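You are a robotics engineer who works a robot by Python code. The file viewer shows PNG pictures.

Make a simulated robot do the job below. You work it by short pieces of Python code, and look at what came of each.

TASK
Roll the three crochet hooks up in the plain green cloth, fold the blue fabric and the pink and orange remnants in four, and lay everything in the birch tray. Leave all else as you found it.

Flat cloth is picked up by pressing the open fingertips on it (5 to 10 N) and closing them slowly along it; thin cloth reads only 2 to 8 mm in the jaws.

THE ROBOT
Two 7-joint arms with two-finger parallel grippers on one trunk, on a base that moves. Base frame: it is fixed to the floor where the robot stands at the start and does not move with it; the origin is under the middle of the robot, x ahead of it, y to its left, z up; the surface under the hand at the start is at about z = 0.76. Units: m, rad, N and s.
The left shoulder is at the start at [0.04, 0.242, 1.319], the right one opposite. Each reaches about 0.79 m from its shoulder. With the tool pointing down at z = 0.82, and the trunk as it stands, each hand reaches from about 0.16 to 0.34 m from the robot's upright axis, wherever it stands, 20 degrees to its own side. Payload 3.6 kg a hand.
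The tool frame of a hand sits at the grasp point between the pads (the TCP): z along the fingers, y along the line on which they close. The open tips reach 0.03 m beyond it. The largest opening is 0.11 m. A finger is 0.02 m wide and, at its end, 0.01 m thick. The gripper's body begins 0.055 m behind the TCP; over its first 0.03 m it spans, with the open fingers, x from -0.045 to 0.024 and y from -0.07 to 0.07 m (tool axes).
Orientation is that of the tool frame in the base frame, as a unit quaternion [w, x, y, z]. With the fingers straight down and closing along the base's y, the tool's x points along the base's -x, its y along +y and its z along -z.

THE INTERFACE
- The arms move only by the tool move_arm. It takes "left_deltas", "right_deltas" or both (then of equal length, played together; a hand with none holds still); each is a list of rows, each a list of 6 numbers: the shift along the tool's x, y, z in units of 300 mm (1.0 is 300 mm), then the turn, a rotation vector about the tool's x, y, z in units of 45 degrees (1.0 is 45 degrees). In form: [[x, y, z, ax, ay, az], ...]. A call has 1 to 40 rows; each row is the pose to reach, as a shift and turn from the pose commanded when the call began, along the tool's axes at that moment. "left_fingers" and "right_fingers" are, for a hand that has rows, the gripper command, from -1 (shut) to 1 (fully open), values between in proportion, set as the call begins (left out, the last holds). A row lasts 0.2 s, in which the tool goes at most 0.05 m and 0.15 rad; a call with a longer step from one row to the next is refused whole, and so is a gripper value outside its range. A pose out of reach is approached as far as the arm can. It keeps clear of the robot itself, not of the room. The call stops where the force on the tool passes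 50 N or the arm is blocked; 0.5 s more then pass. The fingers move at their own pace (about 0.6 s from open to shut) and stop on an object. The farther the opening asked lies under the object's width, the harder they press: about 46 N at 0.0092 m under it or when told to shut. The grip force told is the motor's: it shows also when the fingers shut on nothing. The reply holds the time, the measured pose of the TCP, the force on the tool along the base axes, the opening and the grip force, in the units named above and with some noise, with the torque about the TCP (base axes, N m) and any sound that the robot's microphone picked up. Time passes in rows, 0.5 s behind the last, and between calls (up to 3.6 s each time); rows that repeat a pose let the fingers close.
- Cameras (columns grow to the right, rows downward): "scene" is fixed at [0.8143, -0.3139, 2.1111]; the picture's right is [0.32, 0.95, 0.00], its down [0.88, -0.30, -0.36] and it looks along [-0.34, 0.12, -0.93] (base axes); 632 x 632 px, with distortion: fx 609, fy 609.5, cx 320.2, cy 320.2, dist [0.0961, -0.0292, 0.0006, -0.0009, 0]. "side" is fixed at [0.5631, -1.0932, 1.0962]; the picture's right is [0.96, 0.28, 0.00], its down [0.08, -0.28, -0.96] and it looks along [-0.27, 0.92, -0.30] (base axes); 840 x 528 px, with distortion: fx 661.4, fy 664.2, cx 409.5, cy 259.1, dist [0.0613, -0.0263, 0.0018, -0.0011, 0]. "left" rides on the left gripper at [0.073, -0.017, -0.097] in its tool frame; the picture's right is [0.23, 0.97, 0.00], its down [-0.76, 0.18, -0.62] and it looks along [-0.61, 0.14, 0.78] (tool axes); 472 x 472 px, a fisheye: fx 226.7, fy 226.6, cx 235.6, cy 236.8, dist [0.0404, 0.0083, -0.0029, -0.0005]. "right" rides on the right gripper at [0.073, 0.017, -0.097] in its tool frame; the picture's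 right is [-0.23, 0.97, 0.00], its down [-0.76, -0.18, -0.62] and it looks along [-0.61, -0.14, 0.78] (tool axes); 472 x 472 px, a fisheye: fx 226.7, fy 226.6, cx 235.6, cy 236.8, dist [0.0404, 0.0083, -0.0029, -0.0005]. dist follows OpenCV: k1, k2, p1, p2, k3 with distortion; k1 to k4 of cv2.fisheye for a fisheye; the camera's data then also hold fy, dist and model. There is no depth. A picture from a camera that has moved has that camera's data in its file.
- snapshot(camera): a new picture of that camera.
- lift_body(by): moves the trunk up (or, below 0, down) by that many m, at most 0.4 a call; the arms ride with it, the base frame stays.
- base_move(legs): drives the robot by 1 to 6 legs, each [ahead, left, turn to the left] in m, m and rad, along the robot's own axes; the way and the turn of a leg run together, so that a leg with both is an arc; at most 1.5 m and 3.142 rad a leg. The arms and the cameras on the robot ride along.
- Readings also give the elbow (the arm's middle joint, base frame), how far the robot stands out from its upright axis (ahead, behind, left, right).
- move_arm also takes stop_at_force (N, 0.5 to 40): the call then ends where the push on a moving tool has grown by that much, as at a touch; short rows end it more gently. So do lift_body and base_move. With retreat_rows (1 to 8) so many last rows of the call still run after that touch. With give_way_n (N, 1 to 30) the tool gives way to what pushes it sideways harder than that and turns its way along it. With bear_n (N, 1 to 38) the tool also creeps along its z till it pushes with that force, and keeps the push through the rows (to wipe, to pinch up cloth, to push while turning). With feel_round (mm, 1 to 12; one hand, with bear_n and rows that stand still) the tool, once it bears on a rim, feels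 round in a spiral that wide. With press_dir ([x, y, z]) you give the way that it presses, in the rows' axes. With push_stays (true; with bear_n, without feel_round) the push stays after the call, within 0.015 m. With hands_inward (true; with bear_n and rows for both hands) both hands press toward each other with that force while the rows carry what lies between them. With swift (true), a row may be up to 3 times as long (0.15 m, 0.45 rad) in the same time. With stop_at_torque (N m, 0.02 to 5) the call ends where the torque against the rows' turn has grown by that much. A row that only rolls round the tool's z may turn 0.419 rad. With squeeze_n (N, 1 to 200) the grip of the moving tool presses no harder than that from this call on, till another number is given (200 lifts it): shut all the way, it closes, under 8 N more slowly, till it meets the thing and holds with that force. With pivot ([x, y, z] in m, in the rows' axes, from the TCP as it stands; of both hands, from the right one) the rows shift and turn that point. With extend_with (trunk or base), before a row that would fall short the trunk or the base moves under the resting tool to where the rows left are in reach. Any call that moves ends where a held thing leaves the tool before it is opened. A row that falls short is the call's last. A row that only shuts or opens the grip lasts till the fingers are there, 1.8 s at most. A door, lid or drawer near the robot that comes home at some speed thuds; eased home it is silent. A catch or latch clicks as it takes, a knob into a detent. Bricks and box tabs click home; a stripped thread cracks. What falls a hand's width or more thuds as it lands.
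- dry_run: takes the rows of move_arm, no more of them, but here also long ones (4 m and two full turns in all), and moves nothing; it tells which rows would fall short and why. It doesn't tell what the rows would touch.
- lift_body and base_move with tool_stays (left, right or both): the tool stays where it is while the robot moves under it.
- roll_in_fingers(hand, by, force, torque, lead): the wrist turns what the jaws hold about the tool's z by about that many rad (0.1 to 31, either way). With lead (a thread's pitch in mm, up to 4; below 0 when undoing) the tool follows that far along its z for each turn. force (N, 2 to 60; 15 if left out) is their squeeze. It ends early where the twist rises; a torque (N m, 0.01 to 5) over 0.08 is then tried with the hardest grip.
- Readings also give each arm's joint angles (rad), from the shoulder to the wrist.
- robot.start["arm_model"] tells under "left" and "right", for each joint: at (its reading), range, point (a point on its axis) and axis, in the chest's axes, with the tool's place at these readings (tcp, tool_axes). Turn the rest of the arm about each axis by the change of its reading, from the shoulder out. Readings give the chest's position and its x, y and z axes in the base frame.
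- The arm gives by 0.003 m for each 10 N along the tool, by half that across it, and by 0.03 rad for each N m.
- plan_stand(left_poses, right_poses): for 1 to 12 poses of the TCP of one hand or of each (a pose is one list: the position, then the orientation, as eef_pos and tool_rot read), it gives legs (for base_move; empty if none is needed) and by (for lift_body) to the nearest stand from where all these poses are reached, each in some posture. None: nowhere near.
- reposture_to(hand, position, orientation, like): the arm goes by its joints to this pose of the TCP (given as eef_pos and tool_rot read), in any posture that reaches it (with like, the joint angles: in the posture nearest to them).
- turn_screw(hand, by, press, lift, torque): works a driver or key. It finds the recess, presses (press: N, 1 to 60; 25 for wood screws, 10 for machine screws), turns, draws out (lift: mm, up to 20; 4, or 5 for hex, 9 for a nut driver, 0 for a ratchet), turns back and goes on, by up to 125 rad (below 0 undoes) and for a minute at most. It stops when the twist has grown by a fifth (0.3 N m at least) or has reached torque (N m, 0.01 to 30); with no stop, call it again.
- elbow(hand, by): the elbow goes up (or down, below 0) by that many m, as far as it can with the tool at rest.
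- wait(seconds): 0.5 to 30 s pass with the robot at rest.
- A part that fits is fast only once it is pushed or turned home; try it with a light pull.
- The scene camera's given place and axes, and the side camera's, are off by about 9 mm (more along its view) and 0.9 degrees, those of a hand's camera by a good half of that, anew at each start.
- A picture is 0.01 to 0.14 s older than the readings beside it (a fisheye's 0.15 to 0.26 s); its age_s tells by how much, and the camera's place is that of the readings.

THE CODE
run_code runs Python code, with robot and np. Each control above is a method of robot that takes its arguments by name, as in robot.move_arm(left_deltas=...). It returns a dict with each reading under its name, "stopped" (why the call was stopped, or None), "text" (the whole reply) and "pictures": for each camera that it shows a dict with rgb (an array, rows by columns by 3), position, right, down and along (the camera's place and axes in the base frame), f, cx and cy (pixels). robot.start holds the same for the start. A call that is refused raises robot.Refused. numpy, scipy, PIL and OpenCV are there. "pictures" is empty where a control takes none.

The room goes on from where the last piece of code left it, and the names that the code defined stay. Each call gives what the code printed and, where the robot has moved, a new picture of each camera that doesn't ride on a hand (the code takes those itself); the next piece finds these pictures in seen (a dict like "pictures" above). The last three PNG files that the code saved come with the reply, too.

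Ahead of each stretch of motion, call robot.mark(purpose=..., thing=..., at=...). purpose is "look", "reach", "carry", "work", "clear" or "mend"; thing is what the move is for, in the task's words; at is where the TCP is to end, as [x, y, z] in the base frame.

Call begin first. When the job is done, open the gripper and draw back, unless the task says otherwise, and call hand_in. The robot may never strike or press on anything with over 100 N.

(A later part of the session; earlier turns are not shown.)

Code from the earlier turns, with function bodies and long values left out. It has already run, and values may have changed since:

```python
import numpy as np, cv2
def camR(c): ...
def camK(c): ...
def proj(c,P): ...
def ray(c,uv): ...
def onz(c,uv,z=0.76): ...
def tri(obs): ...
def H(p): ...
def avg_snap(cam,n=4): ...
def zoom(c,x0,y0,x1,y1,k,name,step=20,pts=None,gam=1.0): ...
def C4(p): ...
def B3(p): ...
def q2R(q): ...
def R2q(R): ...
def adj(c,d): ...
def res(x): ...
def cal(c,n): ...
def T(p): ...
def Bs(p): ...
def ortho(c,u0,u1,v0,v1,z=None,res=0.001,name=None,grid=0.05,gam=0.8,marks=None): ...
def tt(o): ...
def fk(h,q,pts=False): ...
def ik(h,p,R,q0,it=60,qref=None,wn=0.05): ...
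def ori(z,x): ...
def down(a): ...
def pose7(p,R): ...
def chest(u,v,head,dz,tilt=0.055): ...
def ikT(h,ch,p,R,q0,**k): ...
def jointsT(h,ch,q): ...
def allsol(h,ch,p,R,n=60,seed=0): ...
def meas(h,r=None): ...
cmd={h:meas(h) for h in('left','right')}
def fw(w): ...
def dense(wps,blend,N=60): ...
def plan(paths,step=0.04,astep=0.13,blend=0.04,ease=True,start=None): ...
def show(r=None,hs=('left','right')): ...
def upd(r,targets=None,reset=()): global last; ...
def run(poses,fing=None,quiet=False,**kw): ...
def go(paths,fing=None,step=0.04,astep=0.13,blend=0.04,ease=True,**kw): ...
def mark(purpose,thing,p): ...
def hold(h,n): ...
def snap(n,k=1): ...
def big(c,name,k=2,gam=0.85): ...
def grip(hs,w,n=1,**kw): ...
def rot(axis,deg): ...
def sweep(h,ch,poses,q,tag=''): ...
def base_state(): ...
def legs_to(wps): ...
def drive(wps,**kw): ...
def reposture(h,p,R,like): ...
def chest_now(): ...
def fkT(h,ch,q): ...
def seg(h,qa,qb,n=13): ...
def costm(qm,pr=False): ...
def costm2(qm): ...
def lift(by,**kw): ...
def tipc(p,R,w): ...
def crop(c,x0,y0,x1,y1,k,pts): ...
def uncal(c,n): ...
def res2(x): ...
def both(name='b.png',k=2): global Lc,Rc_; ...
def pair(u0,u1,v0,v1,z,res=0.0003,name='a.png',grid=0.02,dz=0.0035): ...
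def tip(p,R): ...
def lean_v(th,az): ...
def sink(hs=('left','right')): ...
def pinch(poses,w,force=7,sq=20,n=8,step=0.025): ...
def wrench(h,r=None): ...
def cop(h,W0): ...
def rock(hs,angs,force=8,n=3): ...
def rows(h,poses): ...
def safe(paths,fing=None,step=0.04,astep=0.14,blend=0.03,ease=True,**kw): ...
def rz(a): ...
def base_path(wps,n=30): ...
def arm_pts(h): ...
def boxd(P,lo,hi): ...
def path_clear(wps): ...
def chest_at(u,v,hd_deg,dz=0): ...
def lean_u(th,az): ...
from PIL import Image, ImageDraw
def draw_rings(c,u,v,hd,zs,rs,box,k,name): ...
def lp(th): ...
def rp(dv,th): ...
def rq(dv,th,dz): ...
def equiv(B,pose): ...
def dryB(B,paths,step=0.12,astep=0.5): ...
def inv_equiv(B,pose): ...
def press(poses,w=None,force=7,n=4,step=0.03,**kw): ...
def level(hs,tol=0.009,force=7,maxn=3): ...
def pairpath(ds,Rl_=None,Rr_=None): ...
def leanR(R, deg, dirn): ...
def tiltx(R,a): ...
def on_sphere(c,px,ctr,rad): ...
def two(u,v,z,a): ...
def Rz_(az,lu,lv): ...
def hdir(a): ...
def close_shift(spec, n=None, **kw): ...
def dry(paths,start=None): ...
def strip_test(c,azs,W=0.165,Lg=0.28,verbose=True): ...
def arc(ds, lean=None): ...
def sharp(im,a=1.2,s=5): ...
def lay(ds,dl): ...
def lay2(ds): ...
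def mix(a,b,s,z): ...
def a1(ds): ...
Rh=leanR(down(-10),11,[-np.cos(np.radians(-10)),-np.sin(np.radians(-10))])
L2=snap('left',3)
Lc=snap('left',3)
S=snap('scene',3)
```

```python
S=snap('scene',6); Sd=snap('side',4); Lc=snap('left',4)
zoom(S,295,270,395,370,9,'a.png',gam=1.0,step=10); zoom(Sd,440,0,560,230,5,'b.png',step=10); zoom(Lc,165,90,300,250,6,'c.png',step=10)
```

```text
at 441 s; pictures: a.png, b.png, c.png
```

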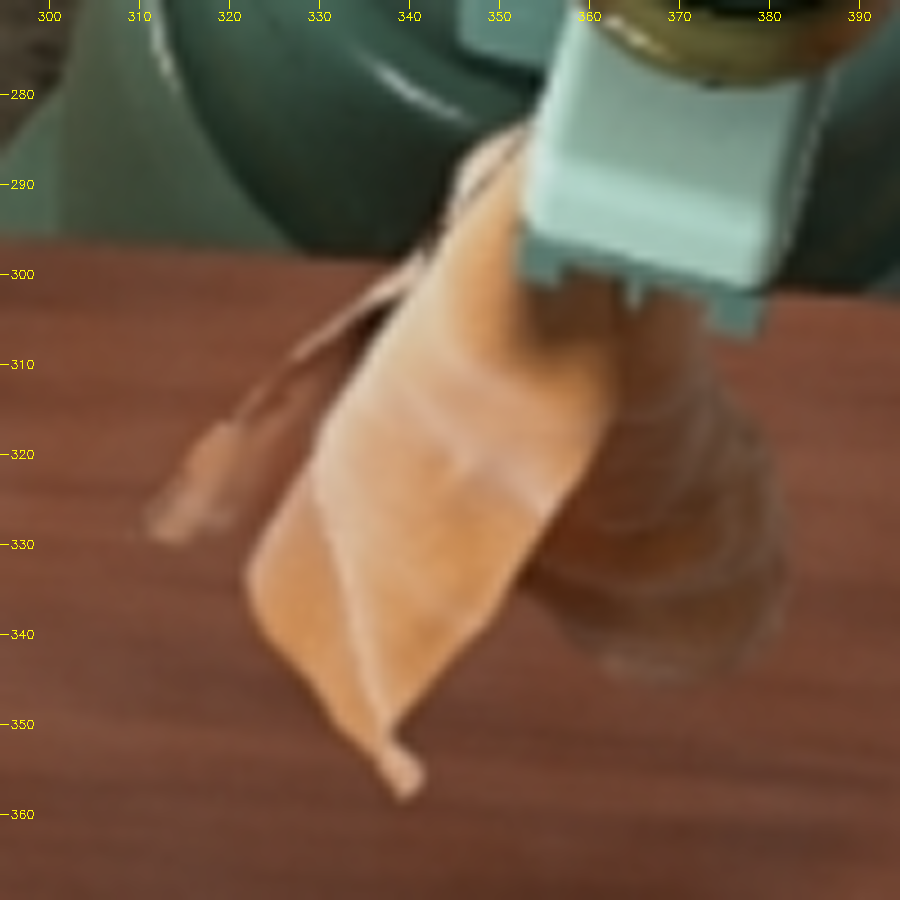

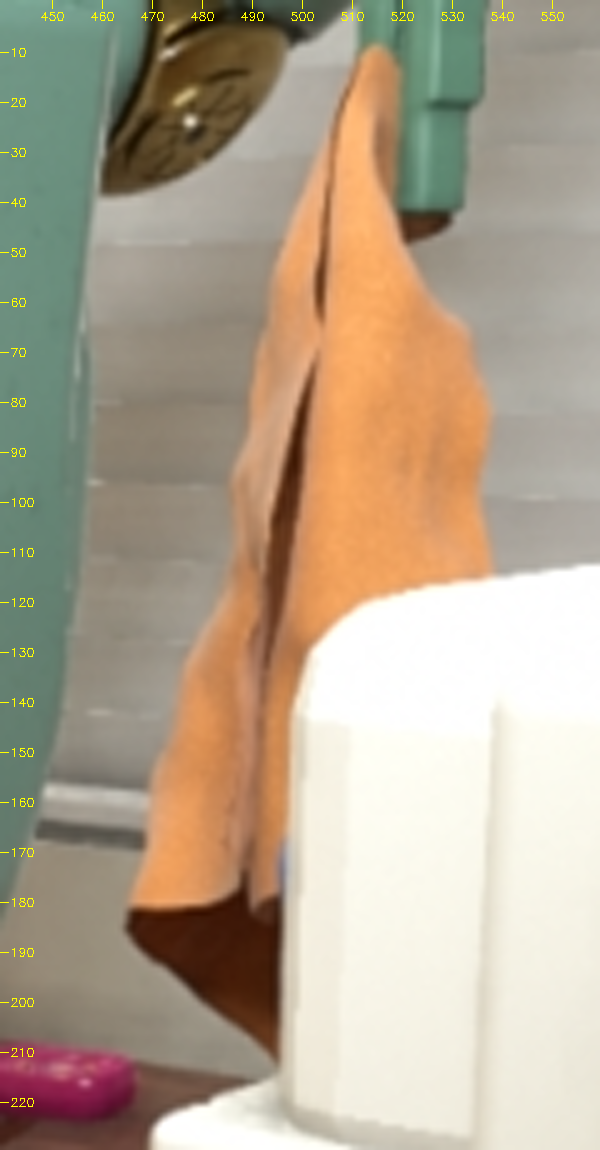

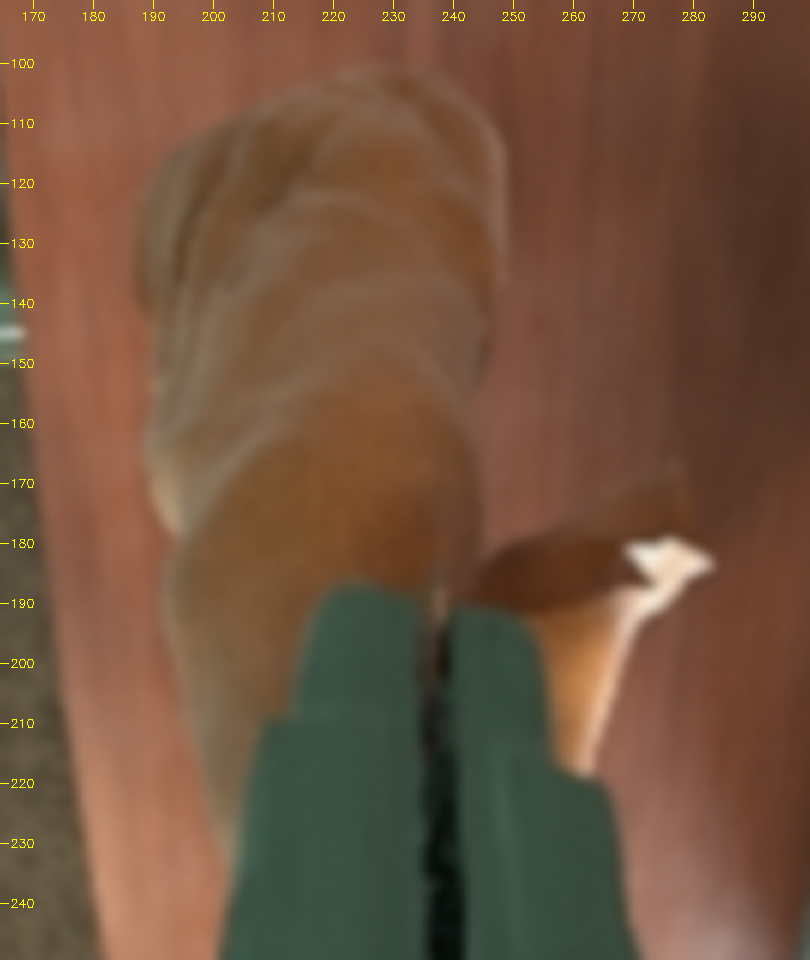

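```python
Qp=meas('left')[0]+[0,0,-0.03]
for nm,obs in [('far tip',[(S,(340,357.5)),(Lc,(283,183))]),('far tip b',[(S,(340,357.5)),(Lc,(277,166))]),('near a',[(S,(312,329)),(Sd,(488,179))]),('near b',[(S,(312,329)),(Sd,(465,183))]),('near c',[(S,(312,329)),(Sd,(492,182))]),('bulge',[(S,(322,334)),(Sd,(492,182))]),('apex',[(S,(351,284)),(Sd,(515,8))])]:
    o=tri(obs); p=T(o[0]); print(nm,p.round(3),np.round(o[1],1).tolist(),'dist',np.linalg.norm(p-Qp).round(3))
print(Qp)
```

```text
far tip [0.501 0.052 0.975] [[-1.4, -1.4], [2.0, -2.1]] dist 0.168
far tip b [0.494 0.058 0.941] [[0.9, 0.8], [-1.0, 1.2]] dist 0.195
near a [ 0.438 -0.003  0.933] [[1.0, 2.3], [-3.6, -1.2]] dist 0.213
near b [ 0.42  -0.01   0.921] [[-1.8, -3.9], [6.0, 2.1]] dist 0.227
near c [ 0.44  -0.001  0.929] [[1.6, 3.8], [-5.8, -2.0]] dist 0.216
bulge [0.439 0.016 0.924] [[-0.0, -0.1], [0.1, 0.1]] dist 0.213
apex [0.433 0.064 1.158] [[1.3, 2.7], [-3.5, -1.3]] dist 0.053
[0.4298 0.1    1.1196]
at 441 s; pictures: none, as the robot has not moved
```

```python
def side_R(az,ln): return leanR(down(az),ln,[np.cos(np.radians(az)),np.sin(np.radians(az))])
Rs=side_R(275,70)
mark('reach','orange remnant',[0.455,-0.11,0.965])
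r=safe({'right':[(np.array([0.43,-0.16,0.93]),side_R(225,30)),(np.array([0.455,-0.115,0.965]),Rs)]},{'right':0.04},step=0.04,astep=0.14,blend=0.05)
Rc_=snap('right',4); Image.fromarray(np.rot90(Rc_['rgb'],2)).resize((1180,1180),Image.LANCZOS).save('a.png')
```

```text
t 444.8 stopped: None
  right p [ 0.4549 -0.1158  0.9655] z [-0.09   0.937 -0.338] x [ 0.032 -0.336 -0.941] w 0.04 g 0.0 F [0.9 0.3 2.2] q [ 0.52  1.06 -0.59  1.84  2.7  -1.44 -1.05] el [ 0.2  -0.4   1.05]
   right joints allow a turn about the tool's z of: [4.189, -2.967]
at 445 s; pictures: scene, side, a.png
```

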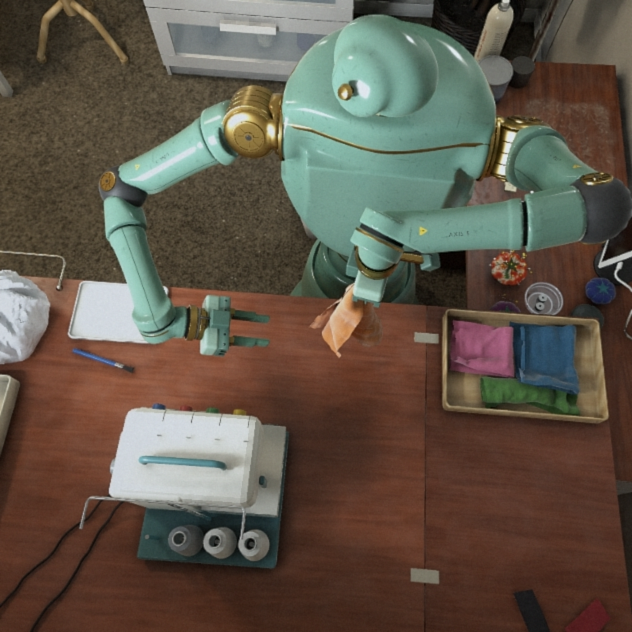

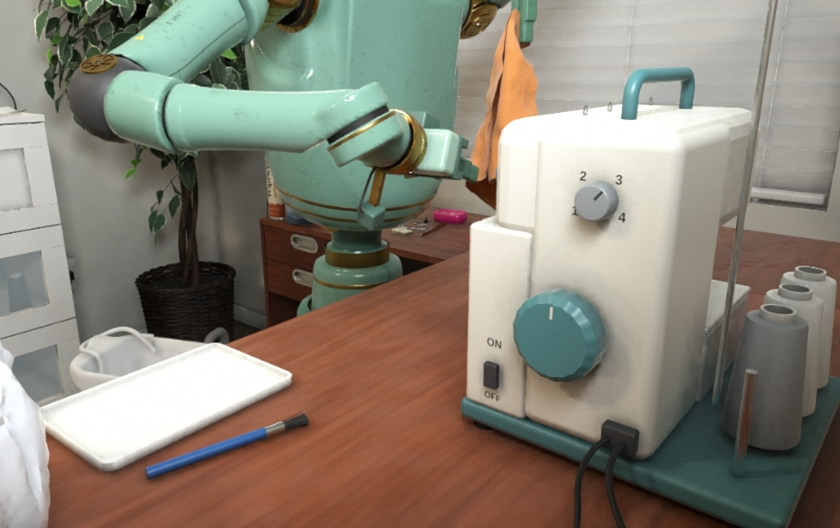

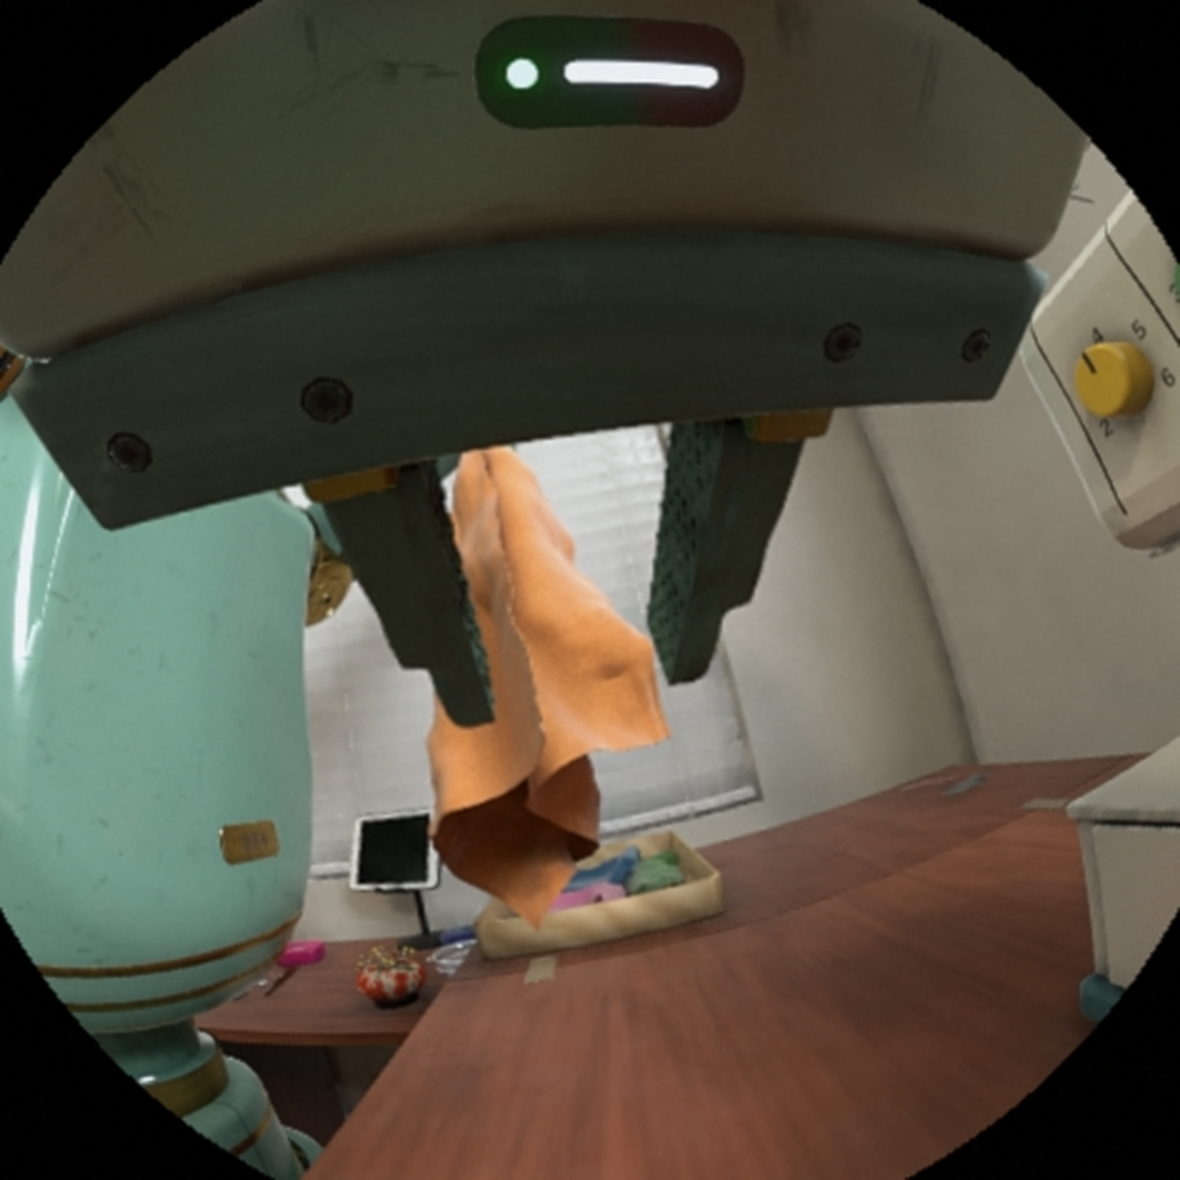

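```python
Rc_=snap('right',5); S=snap('scene',8)
zoom(Rc_,190,90,310,300,6,'a.png',step=10); zoom(S,300,285,360,345,14,'b.png',step=10)
```

```text
at 445 s; pictures: a.png, b.png
```

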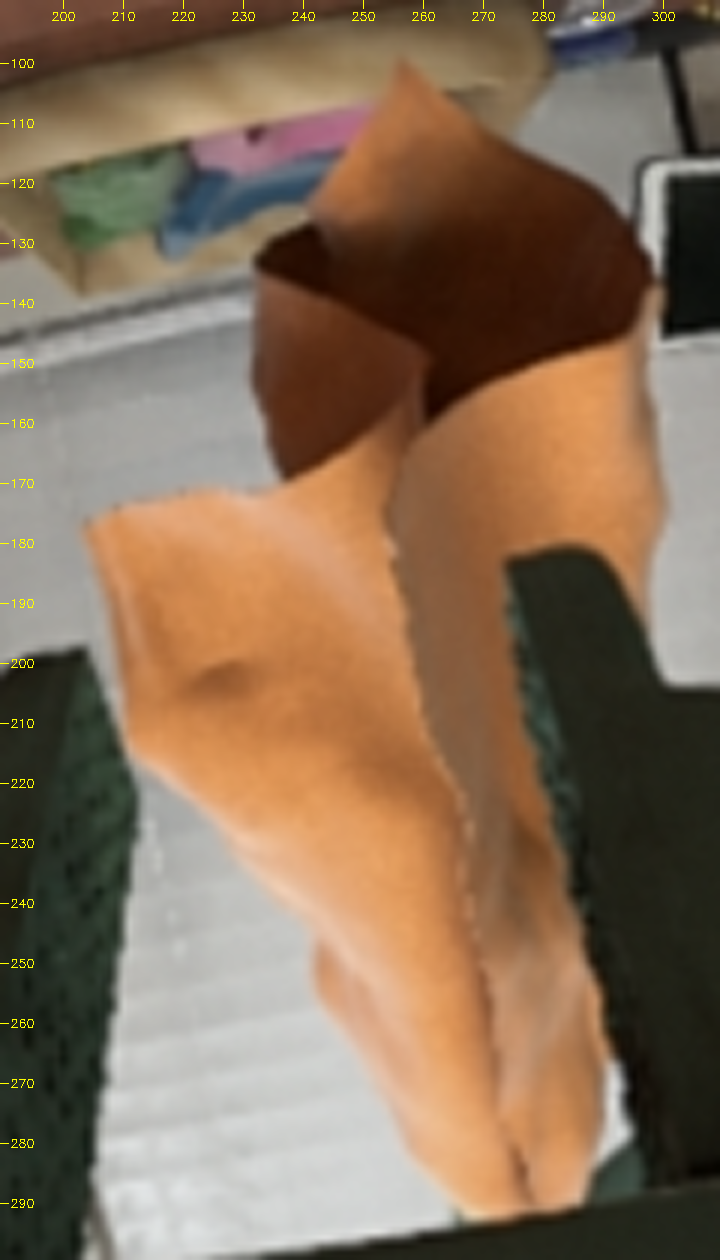

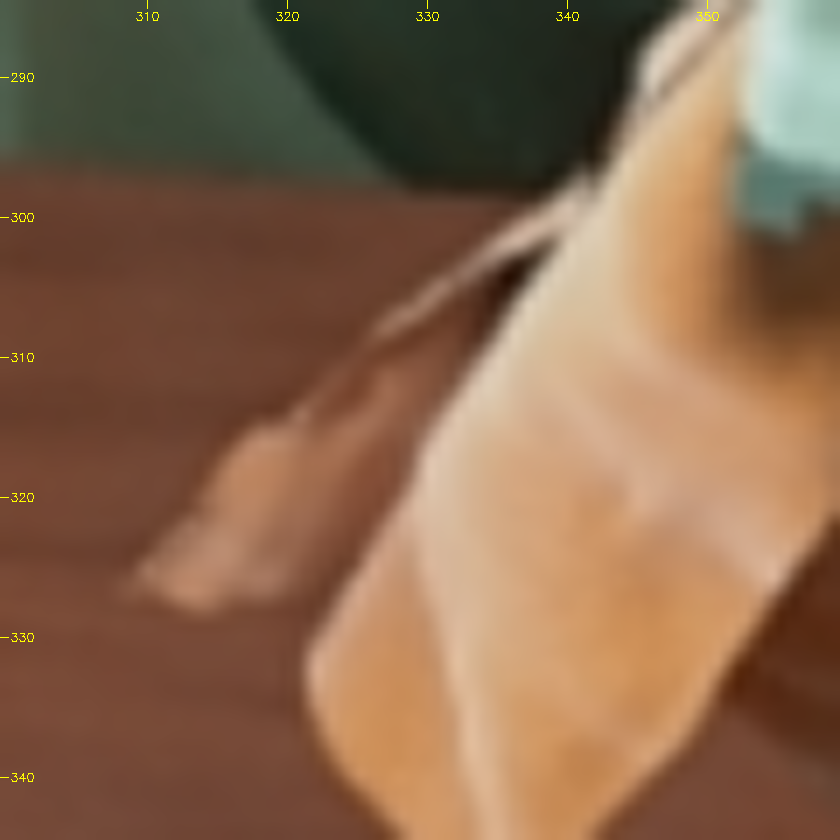

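```python
Sd=snap('side',3)
def ray(c,px):
    o=T(c['position']); a=T(onz(c,px,o[2]-0.1))[0] if False else None
def best(pxS,curve):
    res=[]
    for q in curve:
        o=tri([(S,pxS),(Rc_,q)]); res.append((np.abs(np.array(o[1])).sum(),q,T(o[0]).round(3)))
    return min(res,key=lambda x:x[0])
pts=np.array([(296,145),(283,149),(270,155),(260,161),(256,168),(255,176),(256,185),(258,197),(260,210),(266,223),(268,240),(271,255),(272,272)],float)
t=np.linspace(0,len(pts)-1,121); curve=[(np.interp(x,np.arange(len(pts)),pts[:,0]),np.interp(x,np.arange(len(pts)),pts[:,1])) for x in t]
for px in [(309.5,326),(314,328),(321,326),(314,320),(320,315),(327,307.5),(341,298)]:
    e,q,p=best(px,curve); print(px,round(e,1),np.round(q,1),p)
for q in [(255,176),(256,168),(260,161),(258,197)]:
    for px in [(309.5,326),(314,328)]:
        o=tri([(S,px),(Rc_,q)]); print(q,px,T(o[0]).round(3),np.round(o[1],1).tolist())
o=tri([(S,(340,356)),(Rc_,(204,177))]); print('far',T(o[0]).round(3),np.round(o[1],1).tolist())
print(T(Rc_['position']))
```

```text
Traceback (most recent call last):
  File "code191", line 13, in <module>
    e,q,p=best(px,curve); print(px,round(e,1),np.round(q,1),p)
          ~~~~^^^^^^^^^^
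  File "code191", line 8, in best
    o=tri([(S,pxS),(Rc_,q)]); res.append((np.abs(np.array(o[1])).sum(),q,T(o[0]).round(3)))
  File "code2", line 34, in tri
    v=ray(c,uv)[0]; M=np.eye(3)-np.outer(v,v); A+=M;b+=M@c['position']
      ~~~~~~~~~^^^
TypeError: 'NoneType' object is not subscriptable
at 445 s; pictures: none, as the robot has not moved
```

```python
import cv2
def ray(c,uv):
    uv=np.atleast_2d(np.array(uv,float))
    K=np.array([[c['f'],0,c['cx']],[0,c['fy'],c['cy']],[0,0,1.]])
    d=np.array(c['dist'],float)
    if c['model']=='fisheye':
        x=(uv[:,0]-c['cx'])/c['f']; y=(uv[:,1]-c['cy'])/c['fy']
        td=np.hypot(x,y); th=td.copy()
        for _ in range(20):
            th=td/(1+d[0]*th**2+d[1]*th**4+d[2]*th**6+d[3]*th**8)
        s=np.sin(th)/np.maximum(td,1e-9)
        q=np.stack([x*s,y*s,np.cos(th)],1)
    else:
        n=cv2.undistortPoints(uv.reshape(-1,1,2),K,d).reshape(-1,2)
        q=np.c_[n,np.ones(len(n))]
    v=q@np.linalg.inv(camR(c)).T
    return v/np.linalg.norm(v,axis=1,keepdims=True)
for c,px in((S,(312,327)),(Rc_,(255,175)),(Rc_,(400,60)),(Sd,(100,100))):
    print(px, proj(c,c['position']+0.3*ray(c,px)[0]))
show()
```

```text
(312, 327) [[312. 327.]]
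(255, 175) [[255. 175.]]
(400, 60) [[400.  60.]]
(100, 100) [[100. 100.]]
t 444.8 stopped: None
  left p [0.4298 0.0999 1.1493] z [ 0.001  0.002 -1.   ] x [0.21  0.978 0.002] w 0.0016 g 18.9 F [ 0.1 -0.4  0. ] q [ 2.42  0.24 -1.82  1.9   2.68 -1.58  0.24] el [0.4  0.38 1.39]
  right p [ 0.4549 -0.1158  0.9655] z [-0.09   0.937 -0.338] x [ 0.032 -0.336 -0.941] w 0.04 g 0.0 F [0.9 0.3 2.2] q [ 0.52  1.06 -0.59  1.84  2.7  -1.44 -1.05] el [ 0.2  -0.4   1.05]
   right joints allow a turn about the tool's z of: [4.189, -2.967]
at 445 s; pictures: none, as the robot has not moved
```

```python
S=snap('scene',4); Sd=snap('side',4); Rc_=snap('right',4); Lc=snap('left',2)
zoom(S,250,240,450,400,5,'a.png',step=10,gam=0.8)
zoom(Rc_,130,20,370,330,3,'b.png',step=20,gam=0.8)
print(proj(Sd,Bs([0.438,-0.003,0.933])), proj(Sd,Bs([0.43,0.1,1.15])))
zoom(Sd,400,60,720,460,2,'c.png',step=40,gam=0.8)
```

```text
[[484.4597 177.4897]] [[522.6587  14.2409]]
at 445 s; pictures: a.png, b.png, c.png
```

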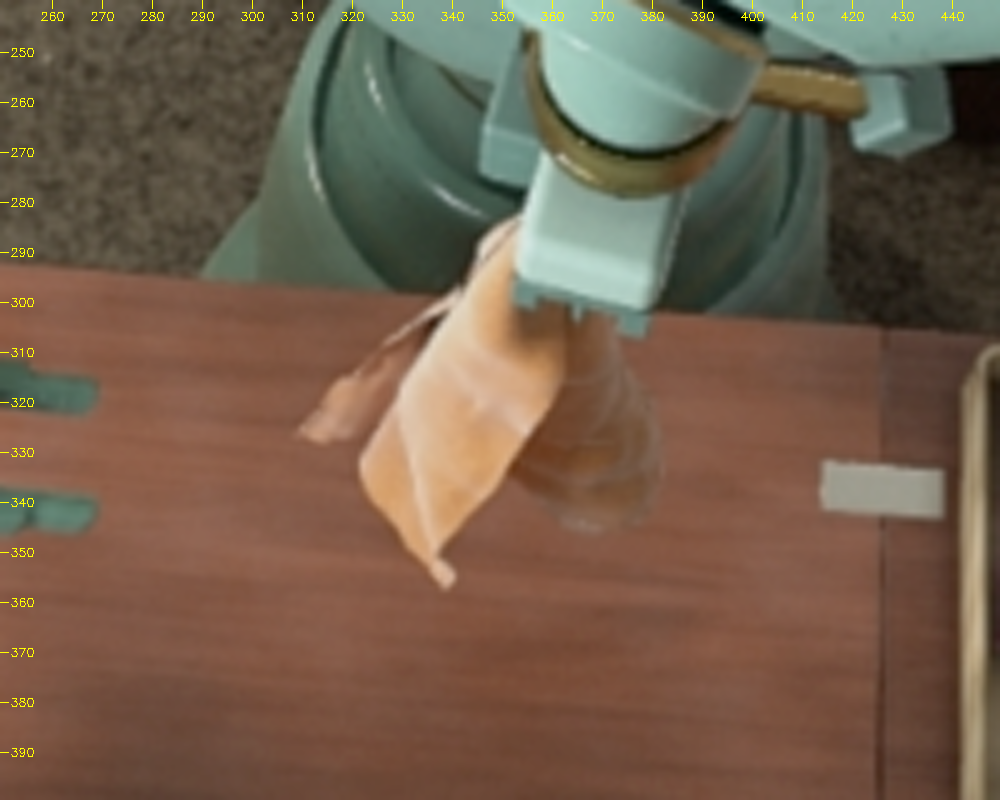

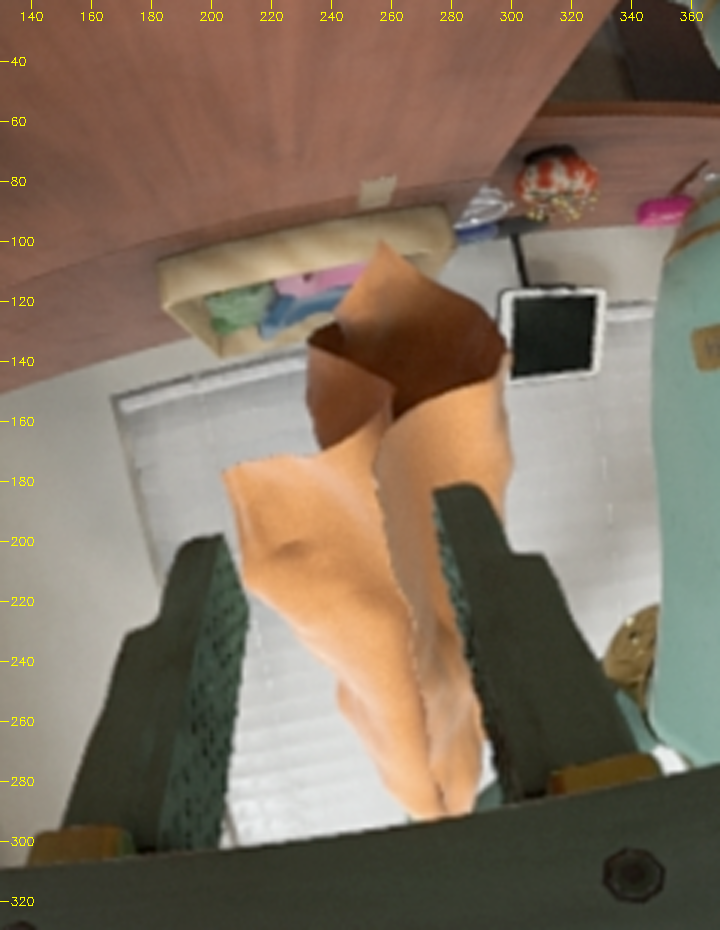

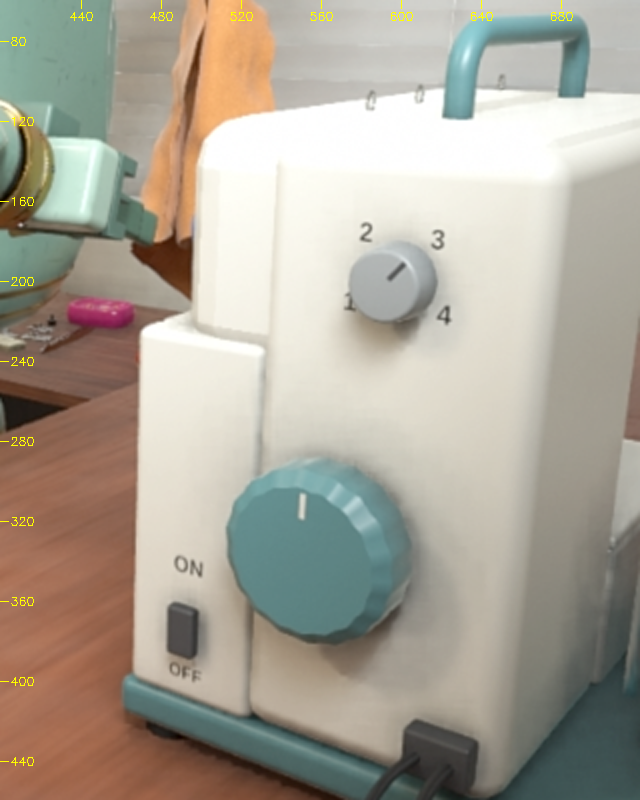

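```python
zoom(Rc_,225,140,305,260,8,'a.png',step=10,gam=1.3)
zoom(S,300,290,350,340,16,'b.png',step=5,gam=0.8)
zoom(Sd,455,60,515,210,7,'c.png',step=10,gam=1.0)
for a,b in (((309.5,326),(254.5,172)),((313,328),(254.5,172)),((309.5,326),(256,178))):
    p,res=tri([(S,a),(Rc_,b)]); print(T(p),res, proj(Sd,p))
```

```text
[ 0.4325 -0.0103  0.9418] [array([0. , 1.2]), array([2.5, 0.4])] [[478.4381 171.4918]]
[ 0.4339 -0.003   0.9415] [array([0. , 0.1]), array([0.2, 0. ])] [[482.1301 171.1818]]
[ 0.4333 -0.0102  0.9473] [array([0. , 0.6]), array([1.3, 0.2])] [[479.0309 167.6355]]
at 445 s; pictures: a.png, b.png, c.png
```

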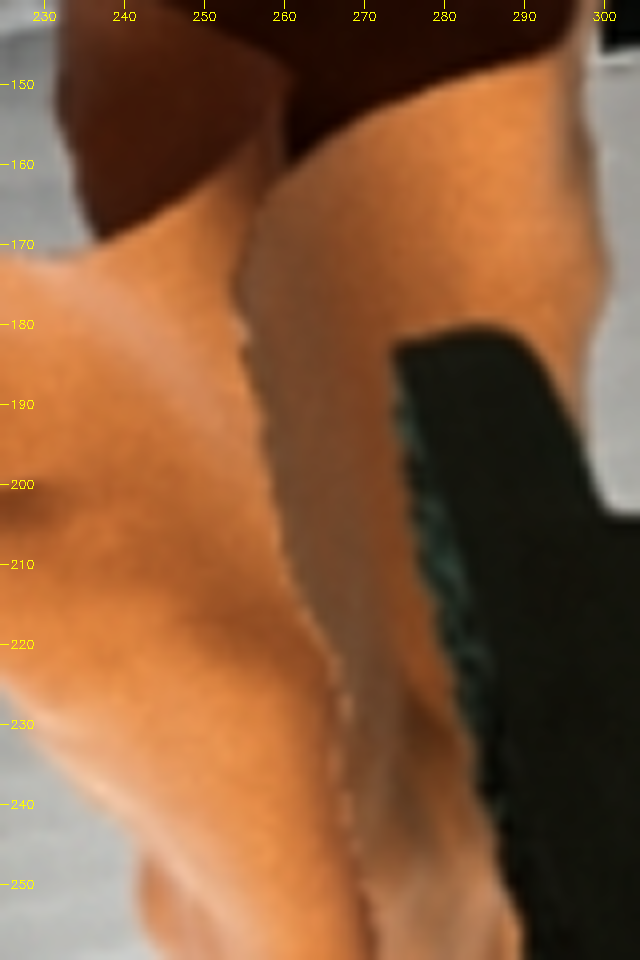

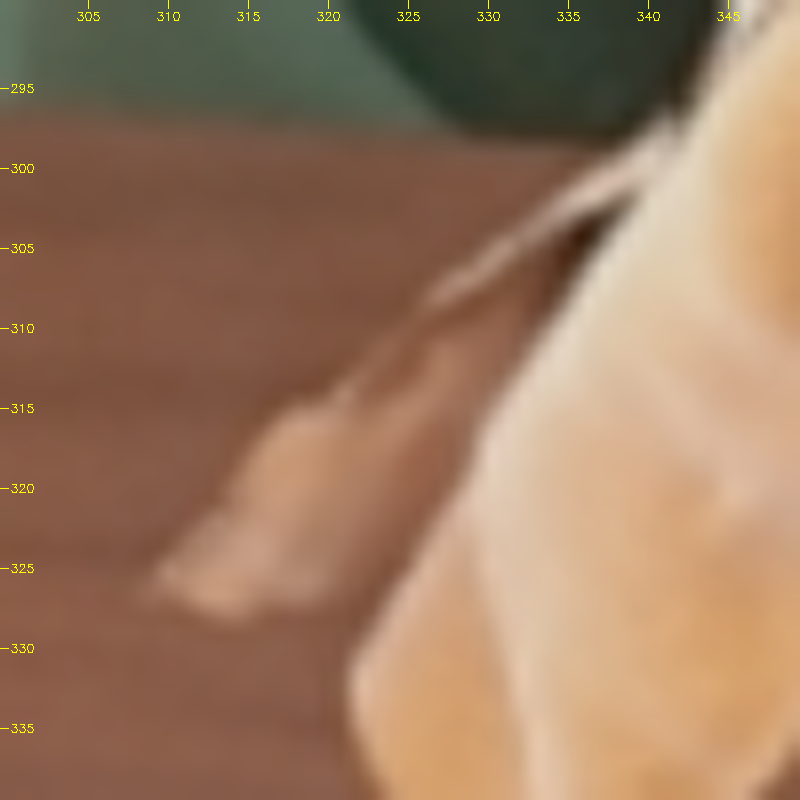

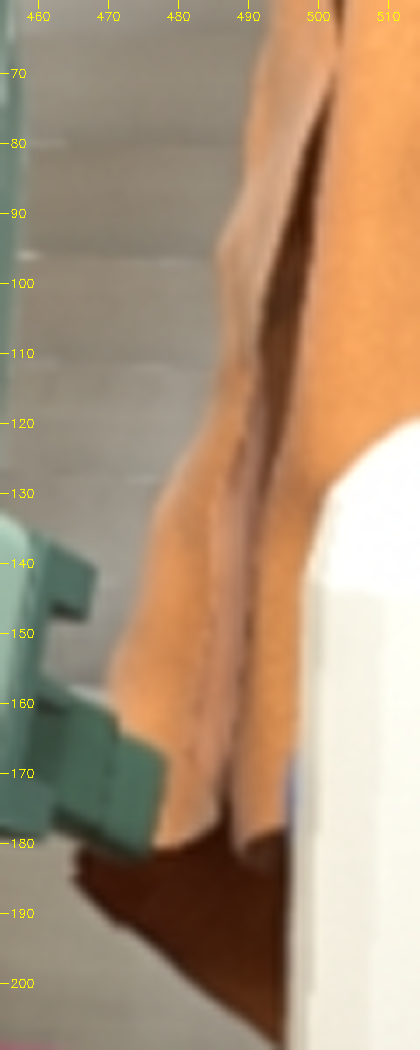

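```python
from scipy.interpolate import interp1d
se=np.array([(309,326.5),(313.5,321.5),(315.5,317),(320,314.5),(326,308),(333,303),(341,297)])
tt=np.linspace(0,len(se)-1,200); sef=interp1d(np.arange(len(se)),se,axis=0)(tt)
for b in [(254.5,172),(255.3,180),(257.5,190),(258.5,200),(260.5,210),(265.5,222),(268,240),(271,255)]:
    best=None
    for a in sef:
        p,res=tri([(S,a),(Rc_,b)]); e=np.abs(res[0]).sum()+np.abs(res[1]).sum()
        if best is None or e<best[0]: best=(e,a,p)
    print(b,np.round(best[1],1),round(best[0],1),T(best[2]),proj(Sd,best[2])[0].round(1))
```

```text
(254.5, 172) [309.  326.5] 3.2 [ 0.4331 -0.0113  0.9416] [478.4 171.8]
(255.3, 180) [309.  326.5] 1.7 [ 0.4347 -0.0112  0.9488] [479.5 166.7]
(257.5, 190) [309.7 325.7] 0.1 [ 0.4354 -0.0098  0.9583] [480.7 159.7]
(258.5, 200) [310.9 324.4] 0.1 [ 0.4361 -0.0072  0.9684] [482.3 152.2]
(260.5, 210) [312.7 322.4] 0.0 [ 0.4358 -0.0037  0.9793] [483.6 143.9]
(265.5, 222) [314.8 318.5] 0.0 [0.4328 0.0003 0.9937] [483.5 132.9]
(268, 240) [319.9 314.5] 0.0 [0.4328 0.0101 1.0172] [487.8 114.9]
(271, 255) [324.1 310.1] 0.0 [0.4317 0.0176 1.0391] [490.5  98.2]
at 445 s; pictures: none, as the robot has not moved
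```

```python
Rs=side_R(276,70)
tp=np.array([0.435,0.012,0.958])
g=tip(tp,Rs); print(g[0])
mark('reach','orange remnant',g[0])
r=safe({'right':[(g[0]-0.045*Rs[:,2]+[0,0,-0.004],Rs),g]},{'right':0.034},step=0.03)
S=snap('scene',3); Rc_=snap('right',3); Sd=snap('side',2)
zoom(S,250,270,390,380,7,'a.png',step=10,gam=0.8)
zoom(Rc_,130,60,370,330,3,'b.png',step=20,gam=0.9)
```

```text
[ 0.4379 -0.016   0.9683]
t 446.1 stopped: None
  right p [ 0.4377 -0.0155  0.9684] z [-0.103  0.936 -0.337] x [ 0.033 -0.335 -0.941] w 0.0329 g 0.0 F [1.  0.2 2.3] q [ 0.56  0.89 -0.7   2.02  2.37 -1.22 -0.86] el [ 0.23 -0.37  1.01]
   right joints allow a turn about the tool's z of: [4.363, -3.142]
at 446 s; pictures: scene, side, a.png, b.png
```

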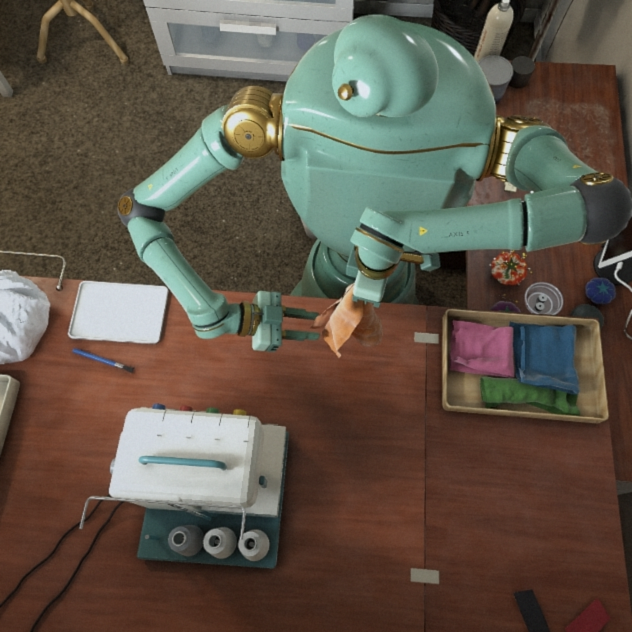

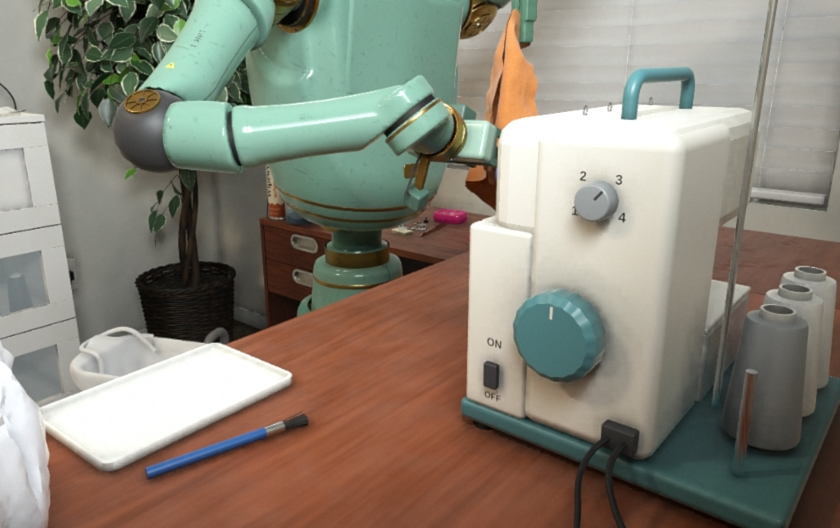

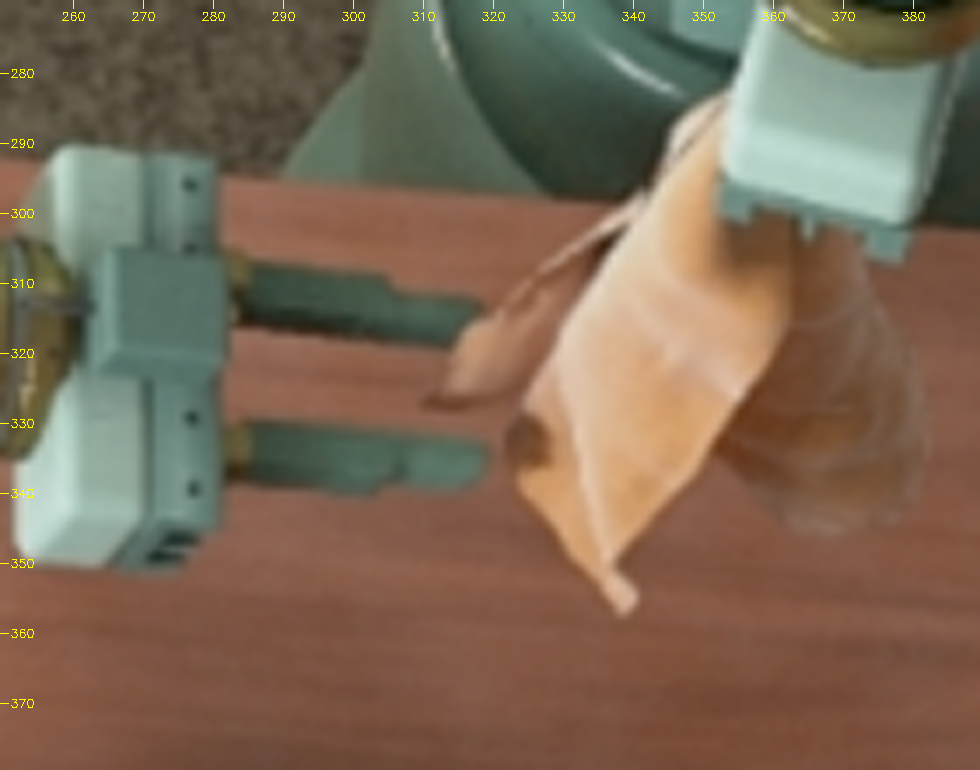

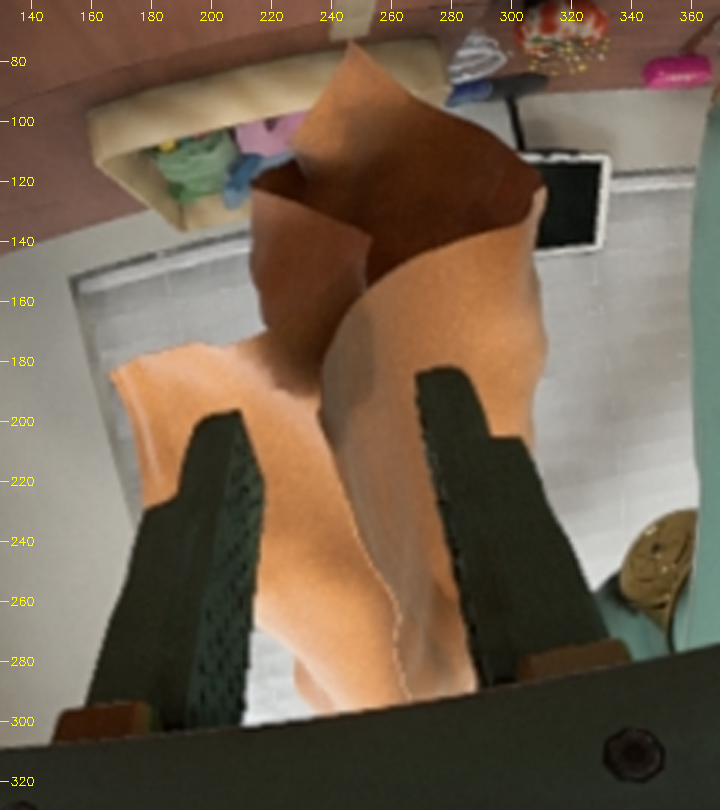

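```python
p0,R0=meas('right')
for a,b in (((309.5,326.5),(236,197)),((313,328),(236,197)),((312.7,322.4),(252,243))):
    p,res=tri([(S,a),(Rc_,b)]); print(T(p),res,'tool',R0.T@(T(p)-p0))
zoom(Rc_,200,140,310,300,6,'a.png',step=10,gam=1.0)
```

```text
[ 0.436  -0.0101  0.9498] [array([-0. ,  0.9]), array([3.7, 0.5])] tool [0.0157 0.001  0.0115]
[ 0.4374 -0.0028  0.9503] [array([-0. ,  0.2]), array([0.9, 0.1])] tool [ 0.0128 -0.0012  0.018 ]
[ 0.4348 -0.0037  0.9773] [array([-0. , -0.1]), array([-0.3, -0.1])] tool [-0.0124  0.0016  0.0083]
at 446 s; pictures: a.png
```

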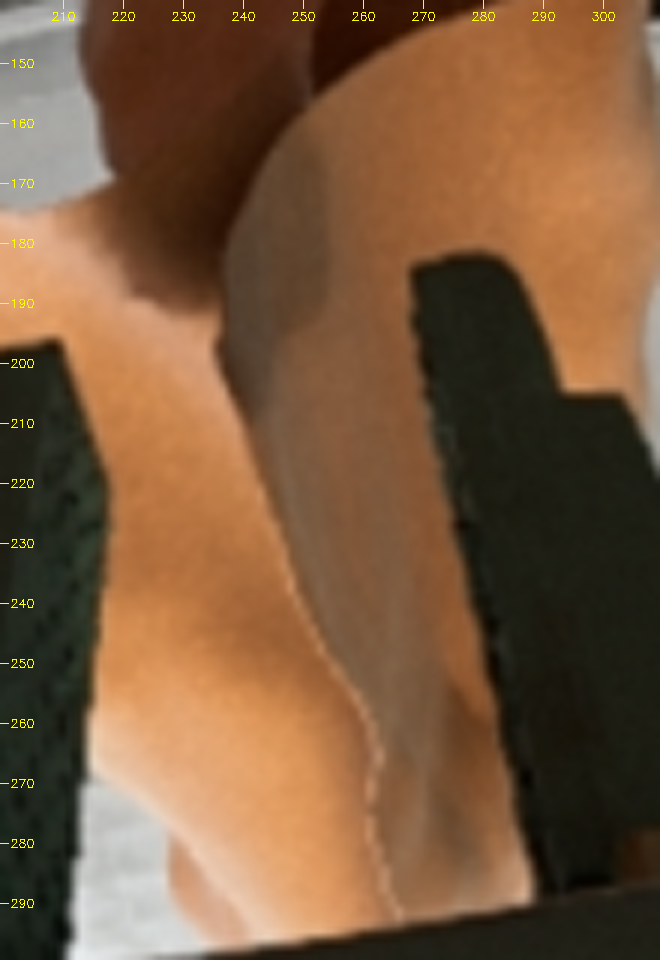

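```python
mark('work','orange remnant',cmd['right'][0])
r=grip('right',0.0,n=1,squeeze_n=20)
both('b.png'); S=snap('scene',3); Sd=snap('side',3)
zoom(Sd,440,0,600,230,4,'c.png',step=20,gam=1.0)
zoom(S,250,250,400,380,7,'a.png',step=10,gam=0.8)
```

```text
t 447.9 stopped: None
  right p [ 0.4378 -0.0159  0.9682] z [-0.103  0.934 -0.342] x [ 0.037 -0.34  -0.94 ] w 0.0016 g 45.6 F [1.1 0.3 2.3] q [ 0.56  0.9  -0.7   2.03  2.37 -1.22 -0.86] el [ 0.23 -0.37  1.02]
   right joints allow a turn about the tool's z of: [4.363, -3.142]
at 448 s; pictures: scene, side, b.png, c.png, a.png
```

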